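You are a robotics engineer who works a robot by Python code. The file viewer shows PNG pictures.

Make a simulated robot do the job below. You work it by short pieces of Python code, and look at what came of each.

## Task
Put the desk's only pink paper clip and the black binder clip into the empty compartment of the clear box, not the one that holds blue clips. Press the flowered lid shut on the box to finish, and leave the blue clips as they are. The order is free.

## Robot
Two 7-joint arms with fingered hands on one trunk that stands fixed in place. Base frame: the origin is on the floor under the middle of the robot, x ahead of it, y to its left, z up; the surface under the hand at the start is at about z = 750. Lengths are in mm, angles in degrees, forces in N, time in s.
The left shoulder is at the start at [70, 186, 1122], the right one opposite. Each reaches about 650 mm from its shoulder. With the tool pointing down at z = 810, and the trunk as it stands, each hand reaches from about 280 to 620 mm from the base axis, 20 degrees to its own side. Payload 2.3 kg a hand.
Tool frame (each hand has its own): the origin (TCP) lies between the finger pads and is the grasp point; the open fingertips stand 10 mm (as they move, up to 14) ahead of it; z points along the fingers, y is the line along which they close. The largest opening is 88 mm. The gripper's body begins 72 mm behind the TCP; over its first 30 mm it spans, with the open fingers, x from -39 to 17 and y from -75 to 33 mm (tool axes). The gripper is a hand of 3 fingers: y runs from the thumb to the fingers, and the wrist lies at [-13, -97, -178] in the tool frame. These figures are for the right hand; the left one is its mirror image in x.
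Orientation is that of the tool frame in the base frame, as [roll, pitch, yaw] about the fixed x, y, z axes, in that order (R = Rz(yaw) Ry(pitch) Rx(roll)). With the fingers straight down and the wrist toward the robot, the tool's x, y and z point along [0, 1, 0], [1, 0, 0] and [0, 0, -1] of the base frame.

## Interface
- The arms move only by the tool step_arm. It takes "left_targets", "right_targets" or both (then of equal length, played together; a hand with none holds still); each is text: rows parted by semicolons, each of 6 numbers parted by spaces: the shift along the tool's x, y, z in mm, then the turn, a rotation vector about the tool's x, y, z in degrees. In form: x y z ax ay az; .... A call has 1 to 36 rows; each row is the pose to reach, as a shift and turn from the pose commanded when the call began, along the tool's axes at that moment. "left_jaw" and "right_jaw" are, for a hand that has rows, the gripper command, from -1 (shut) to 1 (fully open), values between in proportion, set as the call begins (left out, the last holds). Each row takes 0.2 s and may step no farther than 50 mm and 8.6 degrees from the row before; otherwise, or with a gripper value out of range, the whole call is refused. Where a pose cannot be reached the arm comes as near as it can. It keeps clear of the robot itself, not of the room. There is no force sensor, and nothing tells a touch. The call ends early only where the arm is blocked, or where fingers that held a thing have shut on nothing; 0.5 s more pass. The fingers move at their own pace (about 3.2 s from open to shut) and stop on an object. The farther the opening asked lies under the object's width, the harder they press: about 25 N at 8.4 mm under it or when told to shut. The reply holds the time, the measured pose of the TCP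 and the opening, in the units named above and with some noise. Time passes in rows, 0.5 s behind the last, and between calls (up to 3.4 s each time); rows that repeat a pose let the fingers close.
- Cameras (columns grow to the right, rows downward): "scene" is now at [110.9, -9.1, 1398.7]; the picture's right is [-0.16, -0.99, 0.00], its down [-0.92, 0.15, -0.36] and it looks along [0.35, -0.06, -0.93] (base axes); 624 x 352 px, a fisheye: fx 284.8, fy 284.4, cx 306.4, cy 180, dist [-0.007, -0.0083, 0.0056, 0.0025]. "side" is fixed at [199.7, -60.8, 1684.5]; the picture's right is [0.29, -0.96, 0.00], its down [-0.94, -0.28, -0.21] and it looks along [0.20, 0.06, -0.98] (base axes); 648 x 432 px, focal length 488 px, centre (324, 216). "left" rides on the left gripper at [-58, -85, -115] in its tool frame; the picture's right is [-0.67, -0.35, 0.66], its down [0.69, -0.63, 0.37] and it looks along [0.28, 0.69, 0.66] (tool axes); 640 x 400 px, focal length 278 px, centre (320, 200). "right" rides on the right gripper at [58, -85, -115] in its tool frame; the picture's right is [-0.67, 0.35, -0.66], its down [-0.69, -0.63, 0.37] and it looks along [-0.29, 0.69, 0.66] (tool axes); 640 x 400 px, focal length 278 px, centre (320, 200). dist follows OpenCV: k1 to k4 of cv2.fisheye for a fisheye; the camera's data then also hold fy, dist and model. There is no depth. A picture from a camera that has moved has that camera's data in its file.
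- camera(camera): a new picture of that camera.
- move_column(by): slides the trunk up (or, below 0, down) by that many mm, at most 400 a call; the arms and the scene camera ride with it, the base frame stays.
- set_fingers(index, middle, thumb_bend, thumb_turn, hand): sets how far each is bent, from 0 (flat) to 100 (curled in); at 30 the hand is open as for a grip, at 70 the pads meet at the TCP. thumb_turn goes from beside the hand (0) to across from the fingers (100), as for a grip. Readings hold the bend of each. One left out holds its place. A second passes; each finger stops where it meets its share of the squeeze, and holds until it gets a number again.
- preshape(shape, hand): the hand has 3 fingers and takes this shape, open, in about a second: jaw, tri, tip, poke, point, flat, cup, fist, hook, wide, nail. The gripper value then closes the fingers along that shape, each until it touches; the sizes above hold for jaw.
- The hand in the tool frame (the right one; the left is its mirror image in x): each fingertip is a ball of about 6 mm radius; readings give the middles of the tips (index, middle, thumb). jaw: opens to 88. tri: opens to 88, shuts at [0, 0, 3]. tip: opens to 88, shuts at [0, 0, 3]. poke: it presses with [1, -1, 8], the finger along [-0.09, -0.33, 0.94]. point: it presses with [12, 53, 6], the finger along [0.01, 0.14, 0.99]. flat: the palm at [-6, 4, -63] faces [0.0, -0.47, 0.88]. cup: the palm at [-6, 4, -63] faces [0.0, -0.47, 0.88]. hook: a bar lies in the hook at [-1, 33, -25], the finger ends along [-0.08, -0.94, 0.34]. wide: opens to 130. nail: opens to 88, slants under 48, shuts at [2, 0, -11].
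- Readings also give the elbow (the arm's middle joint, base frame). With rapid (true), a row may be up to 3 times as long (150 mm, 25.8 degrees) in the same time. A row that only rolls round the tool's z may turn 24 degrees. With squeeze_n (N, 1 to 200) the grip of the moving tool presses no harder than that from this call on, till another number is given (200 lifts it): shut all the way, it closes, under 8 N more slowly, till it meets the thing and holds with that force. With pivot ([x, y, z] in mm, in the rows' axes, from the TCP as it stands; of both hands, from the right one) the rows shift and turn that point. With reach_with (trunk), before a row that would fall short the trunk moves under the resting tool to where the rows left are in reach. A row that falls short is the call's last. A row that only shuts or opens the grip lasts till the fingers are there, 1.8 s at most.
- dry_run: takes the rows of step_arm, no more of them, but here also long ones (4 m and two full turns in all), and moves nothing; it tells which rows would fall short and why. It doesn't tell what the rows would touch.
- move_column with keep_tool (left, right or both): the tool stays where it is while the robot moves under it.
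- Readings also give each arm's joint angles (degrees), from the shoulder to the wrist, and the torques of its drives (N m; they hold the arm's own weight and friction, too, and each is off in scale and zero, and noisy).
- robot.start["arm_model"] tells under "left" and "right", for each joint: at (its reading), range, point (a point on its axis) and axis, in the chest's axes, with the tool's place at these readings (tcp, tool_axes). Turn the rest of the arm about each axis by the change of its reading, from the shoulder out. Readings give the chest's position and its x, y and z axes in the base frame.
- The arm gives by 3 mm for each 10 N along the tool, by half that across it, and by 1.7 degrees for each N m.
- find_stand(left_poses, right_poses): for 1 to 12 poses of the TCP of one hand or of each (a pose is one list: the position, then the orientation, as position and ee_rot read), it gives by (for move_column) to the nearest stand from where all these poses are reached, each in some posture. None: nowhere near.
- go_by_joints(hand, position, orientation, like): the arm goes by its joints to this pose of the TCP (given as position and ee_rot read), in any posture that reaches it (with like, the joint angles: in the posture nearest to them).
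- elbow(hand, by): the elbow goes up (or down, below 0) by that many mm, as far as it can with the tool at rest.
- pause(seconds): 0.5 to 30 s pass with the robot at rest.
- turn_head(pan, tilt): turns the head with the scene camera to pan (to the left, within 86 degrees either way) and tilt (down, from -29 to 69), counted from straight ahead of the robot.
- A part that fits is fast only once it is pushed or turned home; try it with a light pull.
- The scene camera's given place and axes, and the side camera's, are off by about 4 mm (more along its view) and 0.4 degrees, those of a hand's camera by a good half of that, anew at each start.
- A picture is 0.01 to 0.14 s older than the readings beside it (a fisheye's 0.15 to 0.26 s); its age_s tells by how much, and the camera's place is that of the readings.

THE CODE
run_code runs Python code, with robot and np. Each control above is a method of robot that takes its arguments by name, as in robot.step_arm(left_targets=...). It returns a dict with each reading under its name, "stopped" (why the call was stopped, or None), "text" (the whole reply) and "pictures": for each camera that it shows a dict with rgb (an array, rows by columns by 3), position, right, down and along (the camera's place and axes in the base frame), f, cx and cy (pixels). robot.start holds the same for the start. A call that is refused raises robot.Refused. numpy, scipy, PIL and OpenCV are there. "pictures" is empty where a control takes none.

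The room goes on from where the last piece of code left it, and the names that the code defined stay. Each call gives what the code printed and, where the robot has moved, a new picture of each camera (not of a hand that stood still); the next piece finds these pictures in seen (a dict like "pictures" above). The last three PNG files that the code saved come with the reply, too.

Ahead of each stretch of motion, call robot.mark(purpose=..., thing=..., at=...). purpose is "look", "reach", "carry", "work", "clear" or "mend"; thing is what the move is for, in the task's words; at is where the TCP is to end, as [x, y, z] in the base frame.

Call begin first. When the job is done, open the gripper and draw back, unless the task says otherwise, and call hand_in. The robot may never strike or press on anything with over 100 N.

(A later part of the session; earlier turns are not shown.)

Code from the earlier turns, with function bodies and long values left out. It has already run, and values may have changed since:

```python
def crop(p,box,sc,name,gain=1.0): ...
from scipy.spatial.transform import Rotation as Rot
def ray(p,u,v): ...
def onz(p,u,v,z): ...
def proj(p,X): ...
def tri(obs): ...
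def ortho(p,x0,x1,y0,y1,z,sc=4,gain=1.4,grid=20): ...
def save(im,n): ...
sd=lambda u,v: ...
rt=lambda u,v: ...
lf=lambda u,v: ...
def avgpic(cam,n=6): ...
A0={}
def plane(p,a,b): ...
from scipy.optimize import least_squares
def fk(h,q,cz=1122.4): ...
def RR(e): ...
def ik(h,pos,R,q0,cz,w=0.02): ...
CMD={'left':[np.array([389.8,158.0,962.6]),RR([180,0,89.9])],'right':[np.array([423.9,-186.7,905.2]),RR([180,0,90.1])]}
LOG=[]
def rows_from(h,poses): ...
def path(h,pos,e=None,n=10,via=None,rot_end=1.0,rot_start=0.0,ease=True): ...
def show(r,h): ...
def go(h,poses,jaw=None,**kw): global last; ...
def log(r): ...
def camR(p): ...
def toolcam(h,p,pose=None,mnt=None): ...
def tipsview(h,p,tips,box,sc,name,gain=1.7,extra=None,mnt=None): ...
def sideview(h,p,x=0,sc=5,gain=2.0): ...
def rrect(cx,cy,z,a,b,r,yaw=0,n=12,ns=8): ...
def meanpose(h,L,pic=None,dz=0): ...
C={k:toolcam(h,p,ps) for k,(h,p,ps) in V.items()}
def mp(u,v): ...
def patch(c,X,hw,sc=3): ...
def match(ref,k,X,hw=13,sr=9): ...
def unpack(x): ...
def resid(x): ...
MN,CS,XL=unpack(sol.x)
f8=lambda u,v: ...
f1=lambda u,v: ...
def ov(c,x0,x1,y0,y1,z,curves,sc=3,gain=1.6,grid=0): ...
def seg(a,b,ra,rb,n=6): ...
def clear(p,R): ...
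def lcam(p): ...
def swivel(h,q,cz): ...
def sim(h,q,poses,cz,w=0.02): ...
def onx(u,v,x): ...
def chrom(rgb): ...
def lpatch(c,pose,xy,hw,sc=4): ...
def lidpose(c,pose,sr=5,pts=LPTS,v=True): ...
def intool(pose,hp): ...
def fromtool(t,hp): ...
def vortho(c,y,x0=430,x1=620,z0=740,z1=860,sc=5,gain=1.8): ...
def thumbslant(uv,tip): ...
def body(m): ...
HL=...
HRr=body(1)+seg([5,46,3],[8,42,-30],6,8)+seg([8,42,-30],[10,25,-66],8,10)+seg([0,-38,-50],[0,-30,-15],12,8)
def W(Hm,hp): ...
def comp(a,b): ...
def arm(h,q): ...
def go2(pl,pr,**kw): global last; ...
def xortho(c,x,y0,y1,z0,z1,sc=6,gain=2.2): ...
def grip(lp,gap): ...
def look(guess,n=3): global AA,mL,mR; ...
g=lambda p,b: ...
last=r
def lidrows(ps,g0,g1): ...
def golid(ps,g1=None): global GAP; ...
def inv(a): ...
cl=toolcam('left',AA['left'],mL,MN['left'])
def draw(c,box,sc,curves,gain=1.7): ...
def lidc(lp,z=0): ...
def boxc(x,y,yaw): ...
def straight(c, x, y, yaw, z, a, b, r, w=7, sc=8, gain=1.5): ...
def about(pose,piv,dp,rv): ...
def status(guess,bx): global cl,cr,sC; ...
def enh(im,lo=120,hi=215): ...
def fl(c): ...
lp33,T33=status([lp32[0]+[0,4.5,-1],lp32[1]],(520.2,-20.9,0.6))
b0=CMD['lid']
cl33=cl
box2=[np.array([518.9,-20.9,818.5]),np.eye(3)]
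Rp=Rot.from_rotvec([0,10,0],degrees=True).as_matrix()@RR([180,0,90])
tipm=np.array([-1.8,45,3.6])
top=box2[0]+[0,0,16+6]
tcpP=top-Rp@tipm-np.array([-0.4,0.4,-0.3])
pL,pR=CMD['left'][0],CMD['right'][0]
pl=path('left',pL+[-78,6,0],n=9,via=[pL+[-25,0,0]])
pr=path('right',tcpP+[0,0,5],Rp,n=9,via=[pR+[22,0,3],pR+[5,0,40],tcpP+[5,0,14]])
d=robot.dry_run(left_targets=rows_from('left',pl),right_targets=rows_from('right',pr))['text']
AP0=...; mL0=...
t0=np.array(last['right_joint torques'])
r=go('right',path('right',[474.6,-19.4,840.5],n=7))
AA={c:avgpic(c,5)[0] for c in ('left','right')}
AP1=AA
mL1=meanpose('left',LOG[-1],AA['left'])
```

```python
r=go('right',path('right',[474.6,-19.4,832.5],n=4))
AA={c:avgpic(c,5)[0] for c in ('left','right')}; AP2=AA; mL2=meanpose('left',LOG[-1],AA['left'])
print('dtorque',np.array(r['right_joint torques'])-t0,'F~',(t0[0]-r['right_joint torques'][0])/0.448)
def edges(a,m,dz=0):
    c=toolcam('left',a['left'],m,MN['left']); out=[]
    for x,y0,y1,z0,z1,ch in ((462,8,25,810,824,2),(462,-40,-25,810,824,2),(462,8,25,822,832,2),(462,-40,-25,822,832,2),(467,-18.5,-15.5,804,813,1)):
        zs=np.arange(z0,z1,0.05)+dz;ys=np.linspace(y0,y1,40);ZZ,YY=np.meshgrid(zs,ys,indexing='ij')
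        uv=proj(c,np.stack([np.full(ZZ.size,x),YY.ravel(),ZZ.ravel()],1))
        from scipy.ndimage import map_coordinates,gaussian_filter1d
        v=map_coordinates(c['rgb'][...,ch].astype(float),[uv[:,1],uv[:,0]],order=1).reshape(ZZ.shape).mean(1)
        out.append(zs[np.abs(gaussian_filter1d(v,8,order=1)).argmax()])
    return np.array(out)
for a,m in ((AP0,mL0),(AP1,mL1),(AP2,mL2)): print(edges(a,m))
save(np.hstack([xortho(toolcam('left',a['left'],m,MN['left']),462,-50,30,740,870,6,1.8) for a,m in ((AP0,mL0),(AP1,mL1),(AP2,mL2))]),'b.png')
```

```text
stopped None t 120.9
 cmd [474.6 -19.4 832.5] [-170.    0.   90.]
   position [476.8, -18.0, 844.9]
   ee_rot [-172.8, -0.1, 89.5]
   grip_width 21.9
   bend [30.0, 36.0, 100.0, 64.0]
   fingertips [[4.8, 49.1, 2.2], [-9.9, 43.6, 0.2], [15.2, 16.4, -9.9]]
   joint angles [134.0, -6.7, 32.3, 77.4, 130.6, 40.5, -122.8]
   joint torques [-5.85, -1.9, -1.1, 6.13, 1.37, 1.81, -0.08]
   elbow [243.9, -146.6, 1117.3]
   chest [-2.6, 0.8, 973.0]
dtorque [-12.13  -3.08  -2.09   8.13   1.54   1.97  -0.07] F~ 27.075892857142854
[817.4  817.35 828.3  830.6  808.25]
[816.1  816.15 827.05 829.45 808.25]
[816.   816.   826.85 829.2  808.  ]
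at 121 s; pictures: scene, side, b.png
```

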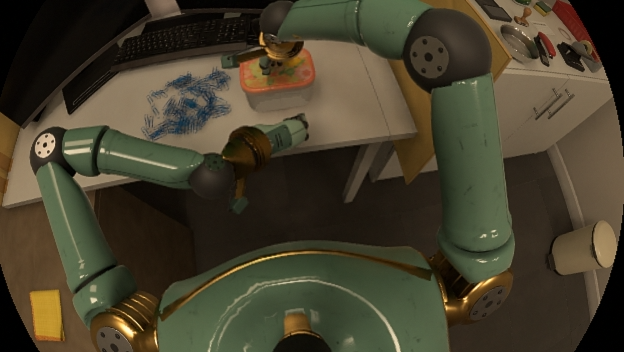

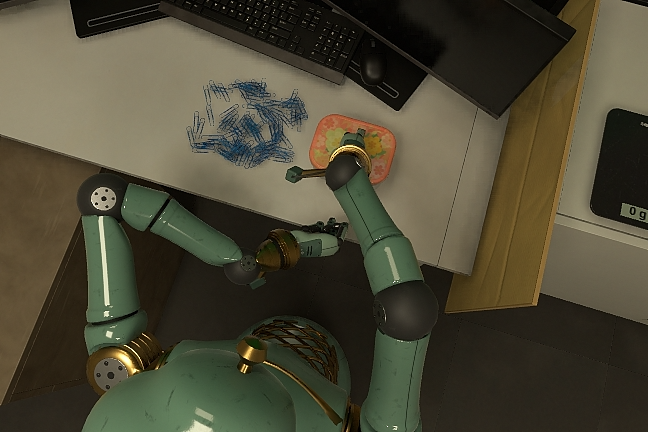

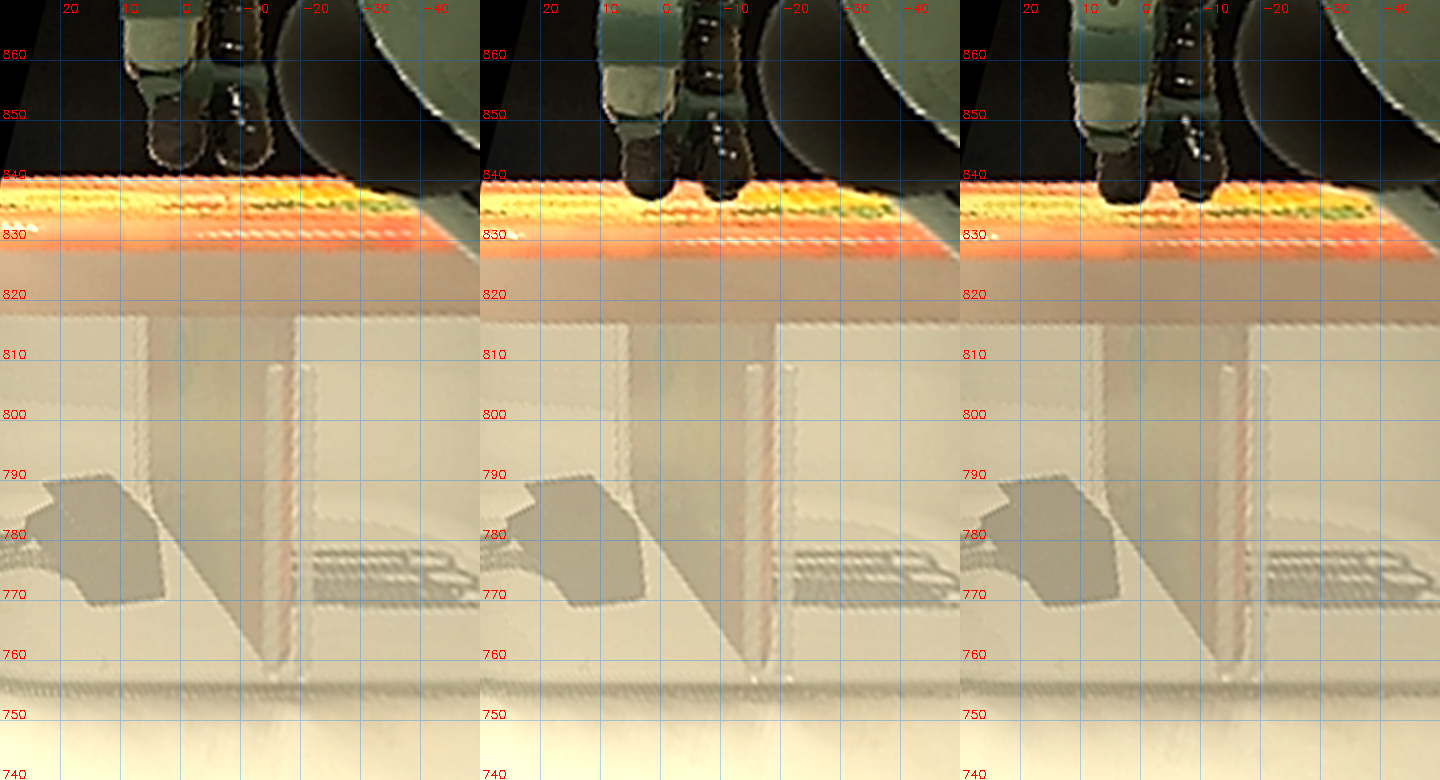

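```python
r=go('right',path('right',[477,-19.4,860],n=5,via=[[474,-19.4,850]]))
AA={c:avgpic(c,5)[0] for c in ('left','right')}; AP3=AA; mL3=meanpose('left',LOG[-1],AA['left'])
print(edges(AP3,mL3))
mR=meanpose('right',LOG[-1],AA['right']); lp36=lidpose(toolcam('right',AA['right'],mR,MN['right']),box2)
```

```text
stopped None t 122.3
 cmd [477.  -19.4 860. ] [-170.    0.   90.]
   position [477.1, -18.7, 858.9]
   ee_rot [-169.8, 0.0, 89.7]
   grip_width 20.0
   bend [32.0, 36.0, 100.0, 64.0]
   fingertips [[4.6, 45.8, 3.8], [-10.1, 45.3, 0.5], [15.2, 16.4, -9.9]]
   joint angles [134.3, -4.7, 35.9, 73.9, 132.8, 47.7, -127.2]
   joint torques [6.34, 1.37, 0.79, -1.83, -0.17, -0.23, 0.02]
   elbow [243.6, -153.9, 1116.6]
   chest [5.1, 1.4, 972.9]
[815.8  815.8  826.75 829.   807.8 ]
lid [518.62 -21.05 817.27] [-0.02 -0.05  0.01] 11 rms 0.07
at 122 s; pictures: scene, right, side
```

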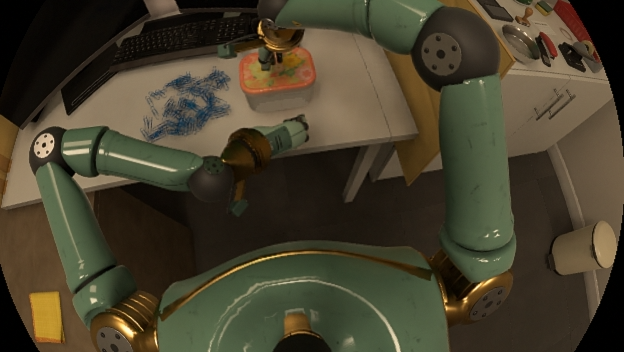

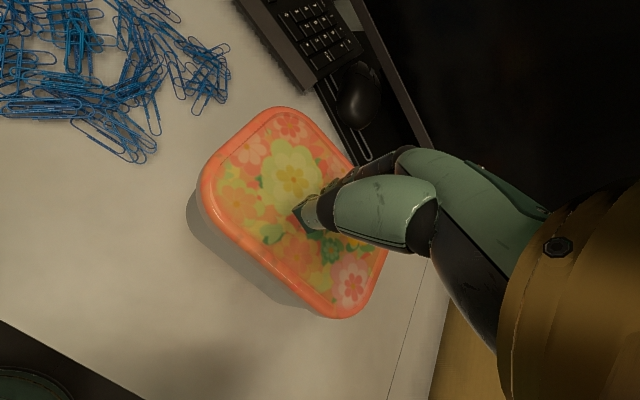

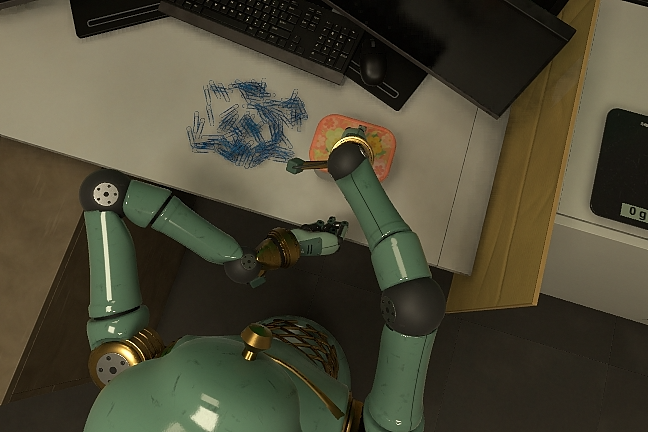

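```python
lidN=[np.array([518.7,-21,817.0-3.2]),np.eye(3)]
OFF={'left':np.array([-0.6,1.2,-0.3]),'right':np.array([-0.3,0.5,-0.4])}
a1,b1=grip(lidN,3.5); a2,b2=grip(lidN,-2.2)
robot.mark(purpose='work',thing='flowered lid',at=b2[0].round().tolist())
pR=CMD['right'][0]
pl=path('left',a1[0],a1[1],n=9); pr=path('right',b1[0],b1[1],n=9,via=[b1[0]+[8,0,36],b1[0]+[8,0,24]])
for b_ in pr: print((b_[0]+b_[1]@tipm-lp36[0]).round(1))
for g in (1,-1,-2.2):
    a,b=grip(lidN,g); pl.append(tuple(a)); pr.append(tuple(b))
d=robot.dry_run(left_targets=rows_from('left',pl),right_targets=rows_from('right',pr))['text'];assert d.startswith('every'),d
r=go2(pl,pr); assert not r['stopped']
CMD['lid']=lidN; GAP=-2.2
Q0=avgpic('left',4)[0]; m0=meanpose('left',LOG[-1],Q0)
r=golid([[lidN[0]+[0,0,z],lidN[1]] for z in (1,2.5,4)])
Q1=avgpic('left',4)[0]; m1=meanpose('left',LOG[-1],Q1)
print(edges({'left':Q0},m0),edges({'left':Q1},m1,2))
save(np.hstack([xortho(toolcam('left',a,m,MN['left']),462,-80,40,735,845,6,1.8) for a,m in ((Q0,m0),(Q1,m1))]),'b.png')
```

```text
[13.9 -0.2 32.8]
[31.  -0.3 34.3]
[47.8 -0.3 34.6]
[60.6 -0.4 32.8]
[68.  -0.4 28.7]
[70.6 -0.4 22.7]
[70.1 -0.4 16. ]
[68.5 -0.4  9.8]
[67.3 -0.4  5.9]
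stopped None t 125.2
 cmd [457.   -21.26 825.82] [168.36 -46.41   8.49]
   position [453.9, -20.8, 826.3]
   ee_rot [168.0, -46.4, 8.8]
   grip_width 0.0
   bend [71.0, 93.0, 100.0, 100.0]
   fingertips [[-2.5, -1.0, 1.4], [7.5, -4.0, -38.6], [-5.1, -2.9, -34.8]]
   joint angles [108.0, 29.4, 61.4, 115.0, 19.3, 28.3, -143.5]
   joint torques [6.82, 0.34, 2.91, -1.93, -0.37, 0.45, -0.07]
   elbow [272.6, 281.3, 1025.1]
   chest [4.6, 1.5, 972.5]
stopped None t 125.2
 cmd [536.14 -19.7  833.03] [-172.    0.   90.]
   position [537.8, -19.3, 834.0]
   ee_rot [-171.9, -0.3, 89.9]
   grip_width 20.1
   bend [32.0, 35.0, 100.0, 64.0]
   fingertips [[4.6, 45.8, 3.8], [-10.1, 45.3, 0.5], [15.2, 16.4, -9.9]]
   joint angles [116.4, -8.5, 37.0, 45.9, 130.7, 52.8, -138.2]
   joint torques [5.56, 0.44, 0.77, -0.88, 0.09, 0.27, -0.07]
   elbow [278.4, -138.0, 1055.5]
   chest [4.6, 1.5, 972.5]
stopped None t 126.3
 cmd [457.   -21.26 829.82] [168.36 -46.41   8.49]
   position [453.8, -19.5, 828.9]
   ee_rot [168.3, -46.4, 8.5]
   grip_width 0.0
   bend [71.0, 93.0, 100.0, 100.0]
   fingertips [[-2.0, 0.6, 2.8], [7.5, -4.0, -38.6], [-5.1, -2.9, -34.8]]
   joint angles [109.0, 29.5, 61.2, 115.3, 20.0, 28.2, -143.4]
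   joint torques [8.04, 0.58, 3.29, -2.15, -0.53, 0.68, -0.09]
   elbow [271.4, 280.7, 1027.7]
   chest [6.4, 0.2, 972.0]
stopped None t 126.3
 cmd [536.14 -19.7  837.03] [-172.    0.   90.]
   position [536.4, -18.7, 836.7]
   ee_rot [-171.8, -0.3, 90.0]
   grip_width 21.7
   bend [32.0, 35.0, 97.0, 64.0]
   fingertips [[4.9, 46.8, 1.7], [-10.2, 46.1, 0.3], [15.8, 13.0, -6.8]]
   joint angles [117.0, -8.2, 37.3, 46.3, 130.8, 53.2, -138.3]
   joint torques [6.95, 0.39, 1.15, -1.0, 0.24, 0.47, -0.08]
   elbow [276.7, -139.5, 1059.1]
   chest [6.4, 0.2, 972.0]
[816.2  816.25 829.55 830.5  808.4 ] [818.65 820.15 832.05 825.6  811.9 ]
at 126 s; pictures: scene, right, left, side, b.png
```

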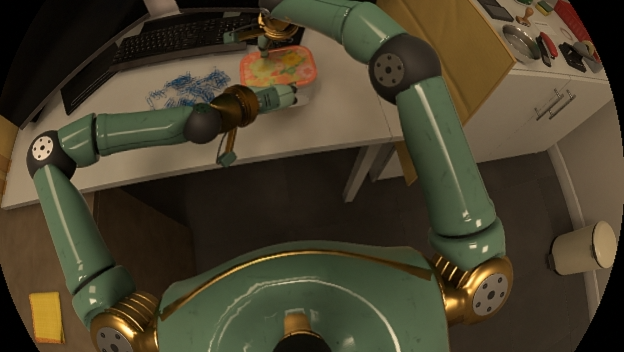

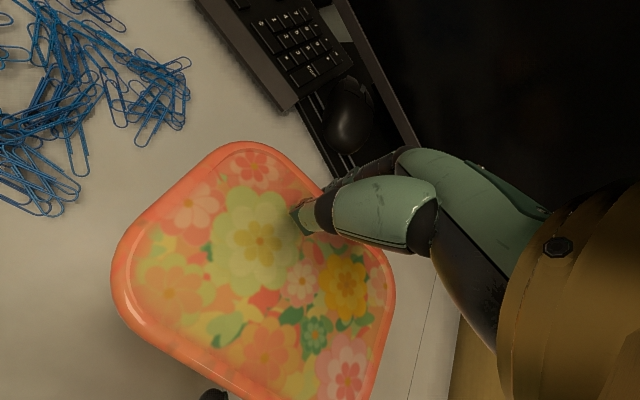

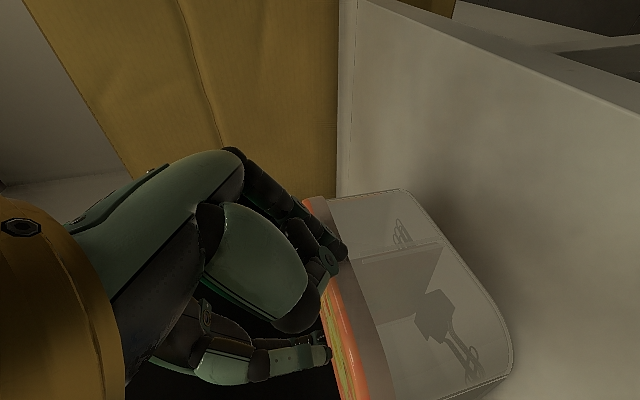

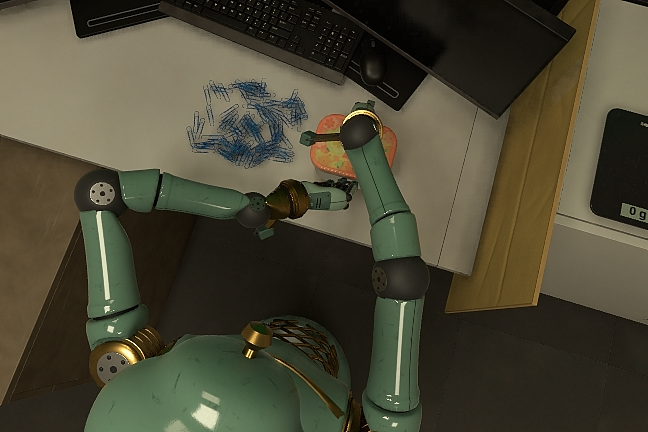

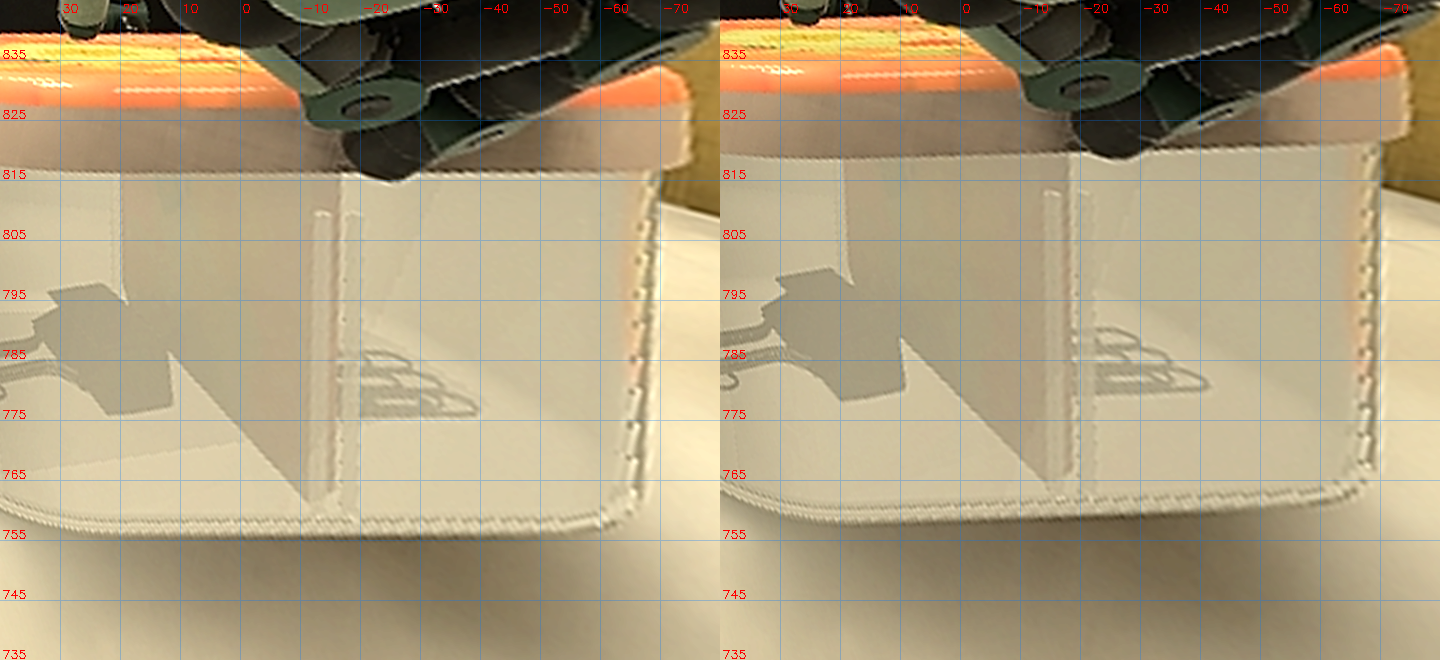

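```python
robot.mark(purpose='clear',thing='flowered lid',at=[450,-160,930])
pl,pr=[],[]
for z,g in ((3,-2.2),(1.6,-2.2),(0.4,-2.2),(0,0),(0.5,4)):
    a,b=grip([lidN[0]+[0,0,z],lidN[1]],g); pl.append(tuple(a)); pr.append(tuple(b))
aL,aR=pl[-1],pr[-1]
for dl,dr in (([-8,1,1],[3,0,7]),([-22,5,3],[3,-2,20]),([-38,14,7],[-3,-10,36])):
    pl.append((aL[0]+dl,aL[1])); pr.append((aR[0]+dr,aR[1]))
d=robot.dry_run(left_targets=rows_from('left',pl),right_targets=rows_from('right',pr))['text'];assert d.startswith('every'),d
r=go2(pl,pr); assert not r['stopped']
pl=path('left',[400,170,910],[180,0,75],n=12,via=[[395,60,860]],rot_start=0.0); pr=path('right',[450,-160,930],[180,0,90],n=12,via=[[525,-100,925]])
d=robot.dry_run(left_targets=rows_from('left',pl),right_targets=rows_from('right',pr))['text'];print(d)
mx=max(np.degrees(Rot.from_matrix(a[1].T@b[1]).magnitude()) for a,b in zip(pl[:-1],pl[1:]));print(mx)
n=int(np.ceil(12*mx/8.2)) if mx>8.3 else 12
pl=path('left',[400,170,910],[180,0,75],n=n,via=[[395,60,860]]); pr=path('right',[450,-160,930],[180,0,90],n=n,via=[[525,-100,925]])
gaps=[]
for a_,b_ in zip(pl,pr):
    a,ra=W(HL,a_);b,rb=W(HRr,b_); gaps.append((round((np.linalg.norm(a[:,None]-b[None],axis=2)-ra[:,None]-rb[None]).min()),round((np.linalg.norm(np.maximum(np.abs(a-[519,-21,792])-[58,77,43],0),axis=1)-ra).min())))
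print(gaps)
if d.startswith('every') and np.min(gaps)>15:
    r=go2(pl,pr,right_jaw=0.4,left_jaw=1)
    r=robot.preshape(shape='jaw',hand='left'); print(r['left_grip_width'],r['right_grip_width'])
    F={c:avgpic(c,4)[0] for c in ('side','left','right')}
    save(np.clip(128+2*(F['side']['rgb'].astype(int)-A0['side']['rgb']),0,255).astype(np.uint8)[:300].repeat(2,0).repeat(2,1),'c.png')
    crop(F['left'],(330,0,640,230),3.5,'a.png',1.7)
```

```text
stopped None t 128.9
 cmd [412.8   -7.26 833.32] [168.36 -46.41   8.49]
   position [411.0, -5.5, 834.2]
   ee_rot [168.2, -46.5, 8.7]
   grip_width 0.0
   bend [71.0, 93.0, 100.0, 100.0]
   fingertips [[-2.0, 0.6, 2.8], [7.5, -4.0, -38.6], [-5.4, -1.5, -34.8]]
   joint angles [109.8, 35.7, 62.3, 129.8, 18.1, 37.3, -142.6]
   joint torques [5.57, -0.34, 2.72, -0.76, -0.28, -0.05, 0.01]
   elbow [262.7, 303.5, 1027.5]
   chest [6.0, 0.3, 972.0]
stopped None t 128.9
 cmd [539.34 -29.7  869.53] [-172.    0.   90.]
   position [537.8, -29.1, 867.6]
   ee_rot [-171.7, -0.2, 90.1]
   grip_width 20.8
   bend [34.0, 36.0, 100.0, 59.0]
   fingertips [[5.0, 44.7, 3.2], [-10.7, 44.4, 0.7], [20.1, 16.7, -9.8]]
   joint angles [119.4, -6.6, 39.9, 43.0, 131.5, 58.6, -142.5]
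   joint torques [7.81, 1.14, 0.75, -1.9, -0.14, -0.31, 0.04]
   elbow [276.7, -146.8, 1066.4]
   chest [6.0, 0.3, 972.0]
every row is in reach
left fingertips at the last pose, as now bent (base frame): [[399.0, 169.0, 907.0], [398.0, 180.0, 949.0], [395.0, 167.0, 945.0]]
right fingertips at the last pose, as now bent (base frame): [[494.0, -155.0, 926.0], [493.0, -170.0, 929.0], [465.0, -140.0, 939.0]]
9.39019561310532
[(97, 43), (97, 44), (92, 46), (90, 49), (92, 52), (100, 56), (111, 61), (123, 71), (141, 83), (163, 97), (187, 111), (192, 123), (199, 134), (203, 140)]
stopped None t 132.8
 cmd [400. 170. 910.] [180.   0.  75.]
   position [397.7, 171.4, 909.4]
   ee_rot [179.8, 0.2, 74.9]
   grip_width 0.0
   bend [71.0, 93.0, 100.0, 100.0]
   fingertips [[-2.0, 0.6, 2.8], [7.5, -4.0, -38.6], [-5.4, -1.5, -34.8]]
   joint angles [136.8, 59.3, 65.6, 119.7, 92.0, 66.0, -134.2]
   joint torques [4.55, -2.11, 2.67, -1.55, -0.22, -0.3, 0.0]
   elbow [168.0, 371.6, 1065.7]
   chest [2.9, 0.9, 973.8]
stopped None t 132.8
 cmd [ 450. -160.  930.] [180.   0.  90.]
   position [448.0, -161.9, 929.4]
   ee_rot [-179.9, 0.1, 89.8]
   grip_width 87.7
   bend [31.0, 29.0, 27.0, 97.0]
   fingertips [[4.8, 47.9, 2.7], [-9.8, 52.3, 3.9], [0.3, -51.8, 1.3]]
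   joint angles [159.8, 21.9, 23.9, 103.2, 122.0, 38.5, -133.1]
   joint torques [4.58, -0.63, 1.31, -1.81, -0.16, -0.31, 0.02]
   elbow [162.9, -263.4, 1168.3]
   chest [2.9, 0.9, 973.8]
80.3 87.7
at 134 s; pictures: scene, right, left, side, c.png, a.png
```

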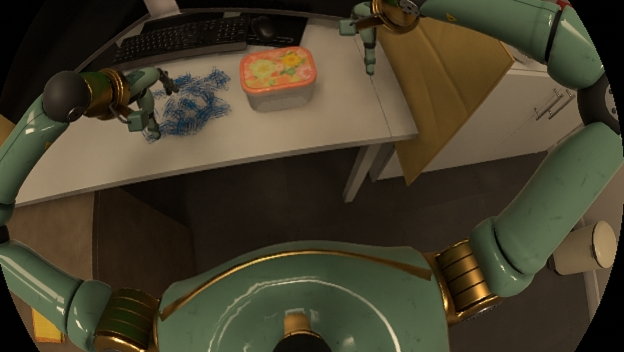

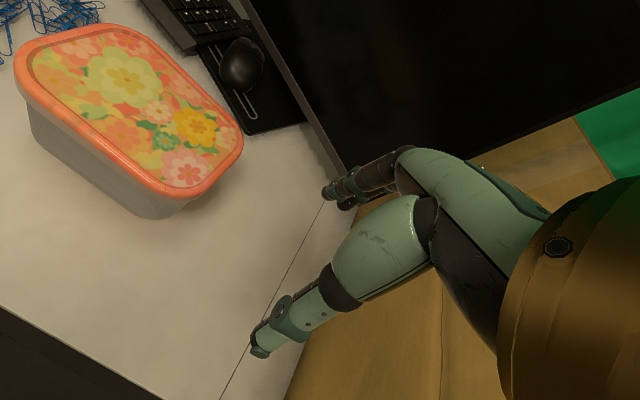

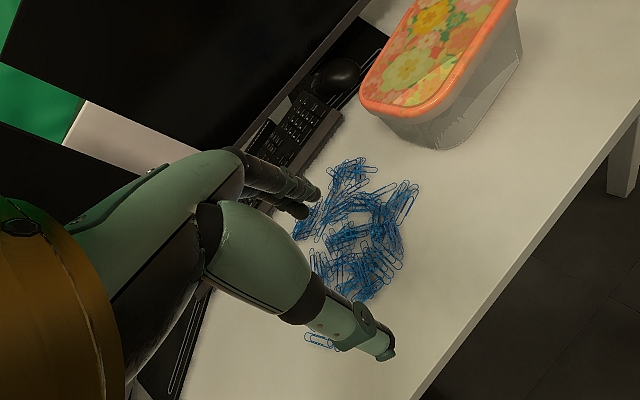

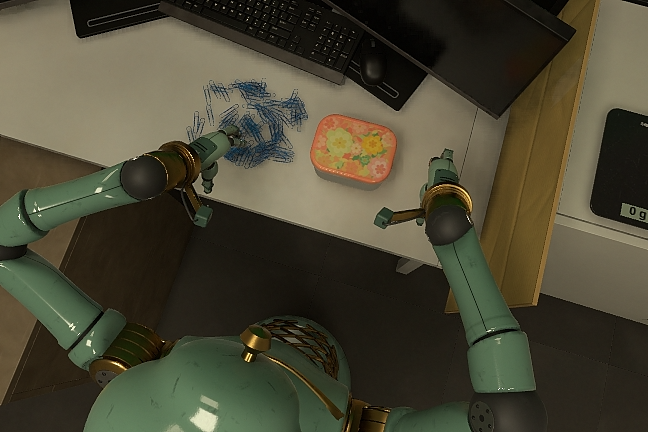

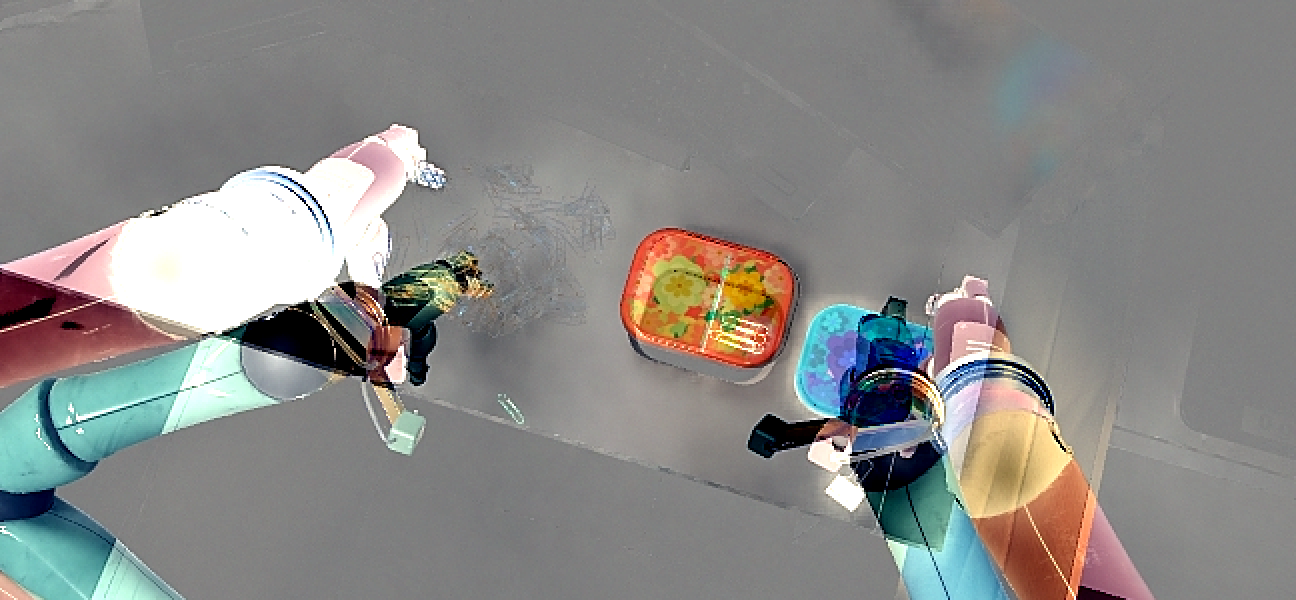

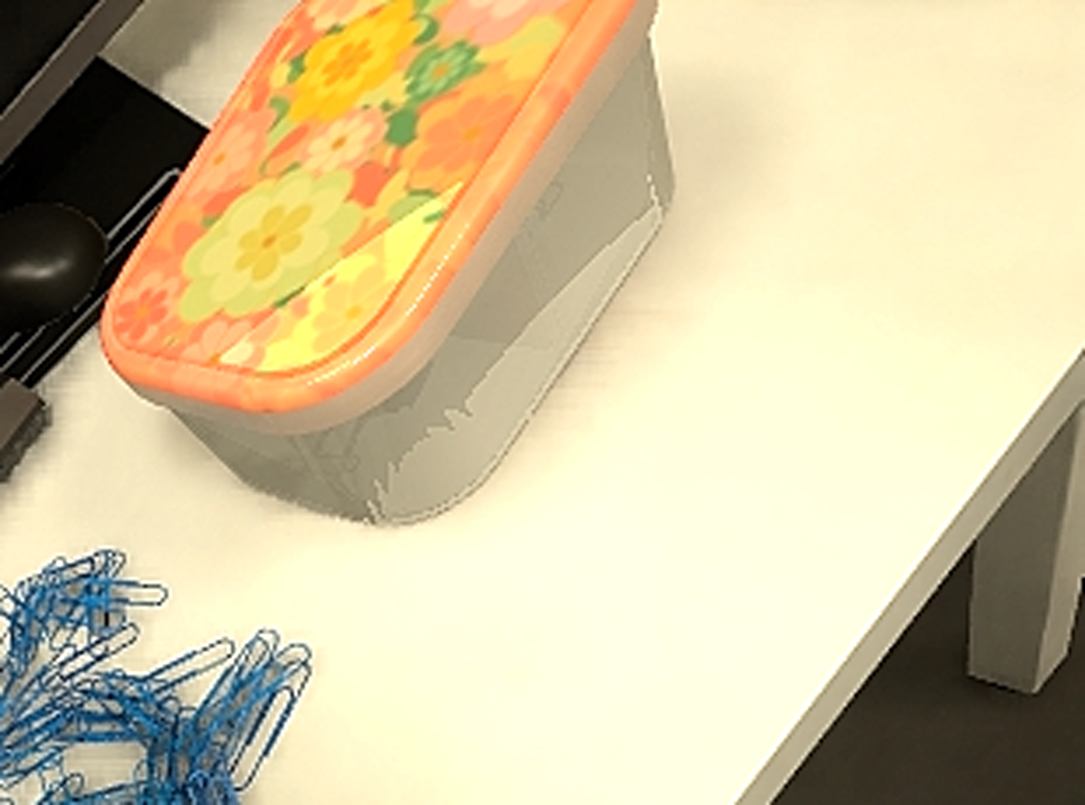

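```python
mR=meanpose('right',LOG[-1],F['right']); lpF=lidpose(toolcam('right',F['right'],mR,MN['right']),lp36)
mL=meanpose('left',LOG[-1],F['left']); lpF=lidpose(toolcam('left',F['left'],mL,MN['left']),lp36)
```

```text
lid [518.98 -24.48 817.57] [0.08 0.13 1.41] 15 rms 0.08
lid [518.1  -21.17 817.88] [-0.24  0.33  1.3 ] 13 rms 0.1
at 134 s; pictures: none, as the robot has not moved
```

```python
def refine(h,pic,m):
    c=toolcam(h,pic,m,MN[h]); C['tmp']=c; ob=[]
    for X in ([632,131,750.3],[558,99,750.3],[518,106,750.3],[492,102,750.5],[452,176,750.5],[590,98,750.5],[556,118,750.3],[480,125,750.3],[452,192,750.5],[636,202,750.3],[612,175,750.3],[652,-80.6,755.5]):
        uv=proj(c,X)[0]
        if not(12<uv[0]<628 and 12<uv[1]<388): continue
        mx,Y=match('ref','tmp',X,11,6)
        if mx>0.85: ob.append((X,proj(c,Y)[0]))
    mk=lambda x:toolcam(h,pic,[m[0]+x[:3],Rot.from_rotvec(x[3:],degrees=True).as_matrix()@m[1]],MN[h])
    s=least_squares(lambda x:np.r_[np.concatenate([(proj(mk(x),X)[0]-uv)/.25 for X,uv in ob]),x/[1,1,1,.1,.1,.1]],np.zeros(6))
    print(len(ob),s.x); return mk(s.x)
idx={l['r']['time']:l for l in LOG}
for n,h,pic,L in (('before press','right',AP0['right'],idx[117.6]),('after press','right',AP3['right'],idx[122.3]),('final','right',F['right'],LOG[-1]),('final','left',F['left'],LOG[-1])):
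    print(n,h); lidpose(refine(h,pic,meanpose(h,L,pic)),lp36)
```

```text
before press right
8 [-1.52 -0.09  1.45 -0.01  0.15 -0.2 ]
lid [516.61 -21.05 819.58] [-0.18  0.22 -0.23] 11 rms 0.06
after press right
8 [-1.92 -0.1   0.69 -0.03  0.2  -0.24]
lid [516.54 -21.35 817.82] [-0.05  0.15 -0.23] 11 rms 0.07
final right
2 [-1.1  -1.38  2.3  -0.2  -0.13  0.27]
lid [517.48 -25.93 819.58] [-0.14  0.    1.68] 15 rms 0.08
final left
9 [-0.67 -0.18  0.03  0.01  0.01 -0.06]
lid [517.04 -21.39 817.96] [-0.24  0.38  1.22] 13 rms 0.11
at 134 s; pictures: none, as the robot has not moved
```

Request:
hand_in()

```text
Handed in.
```

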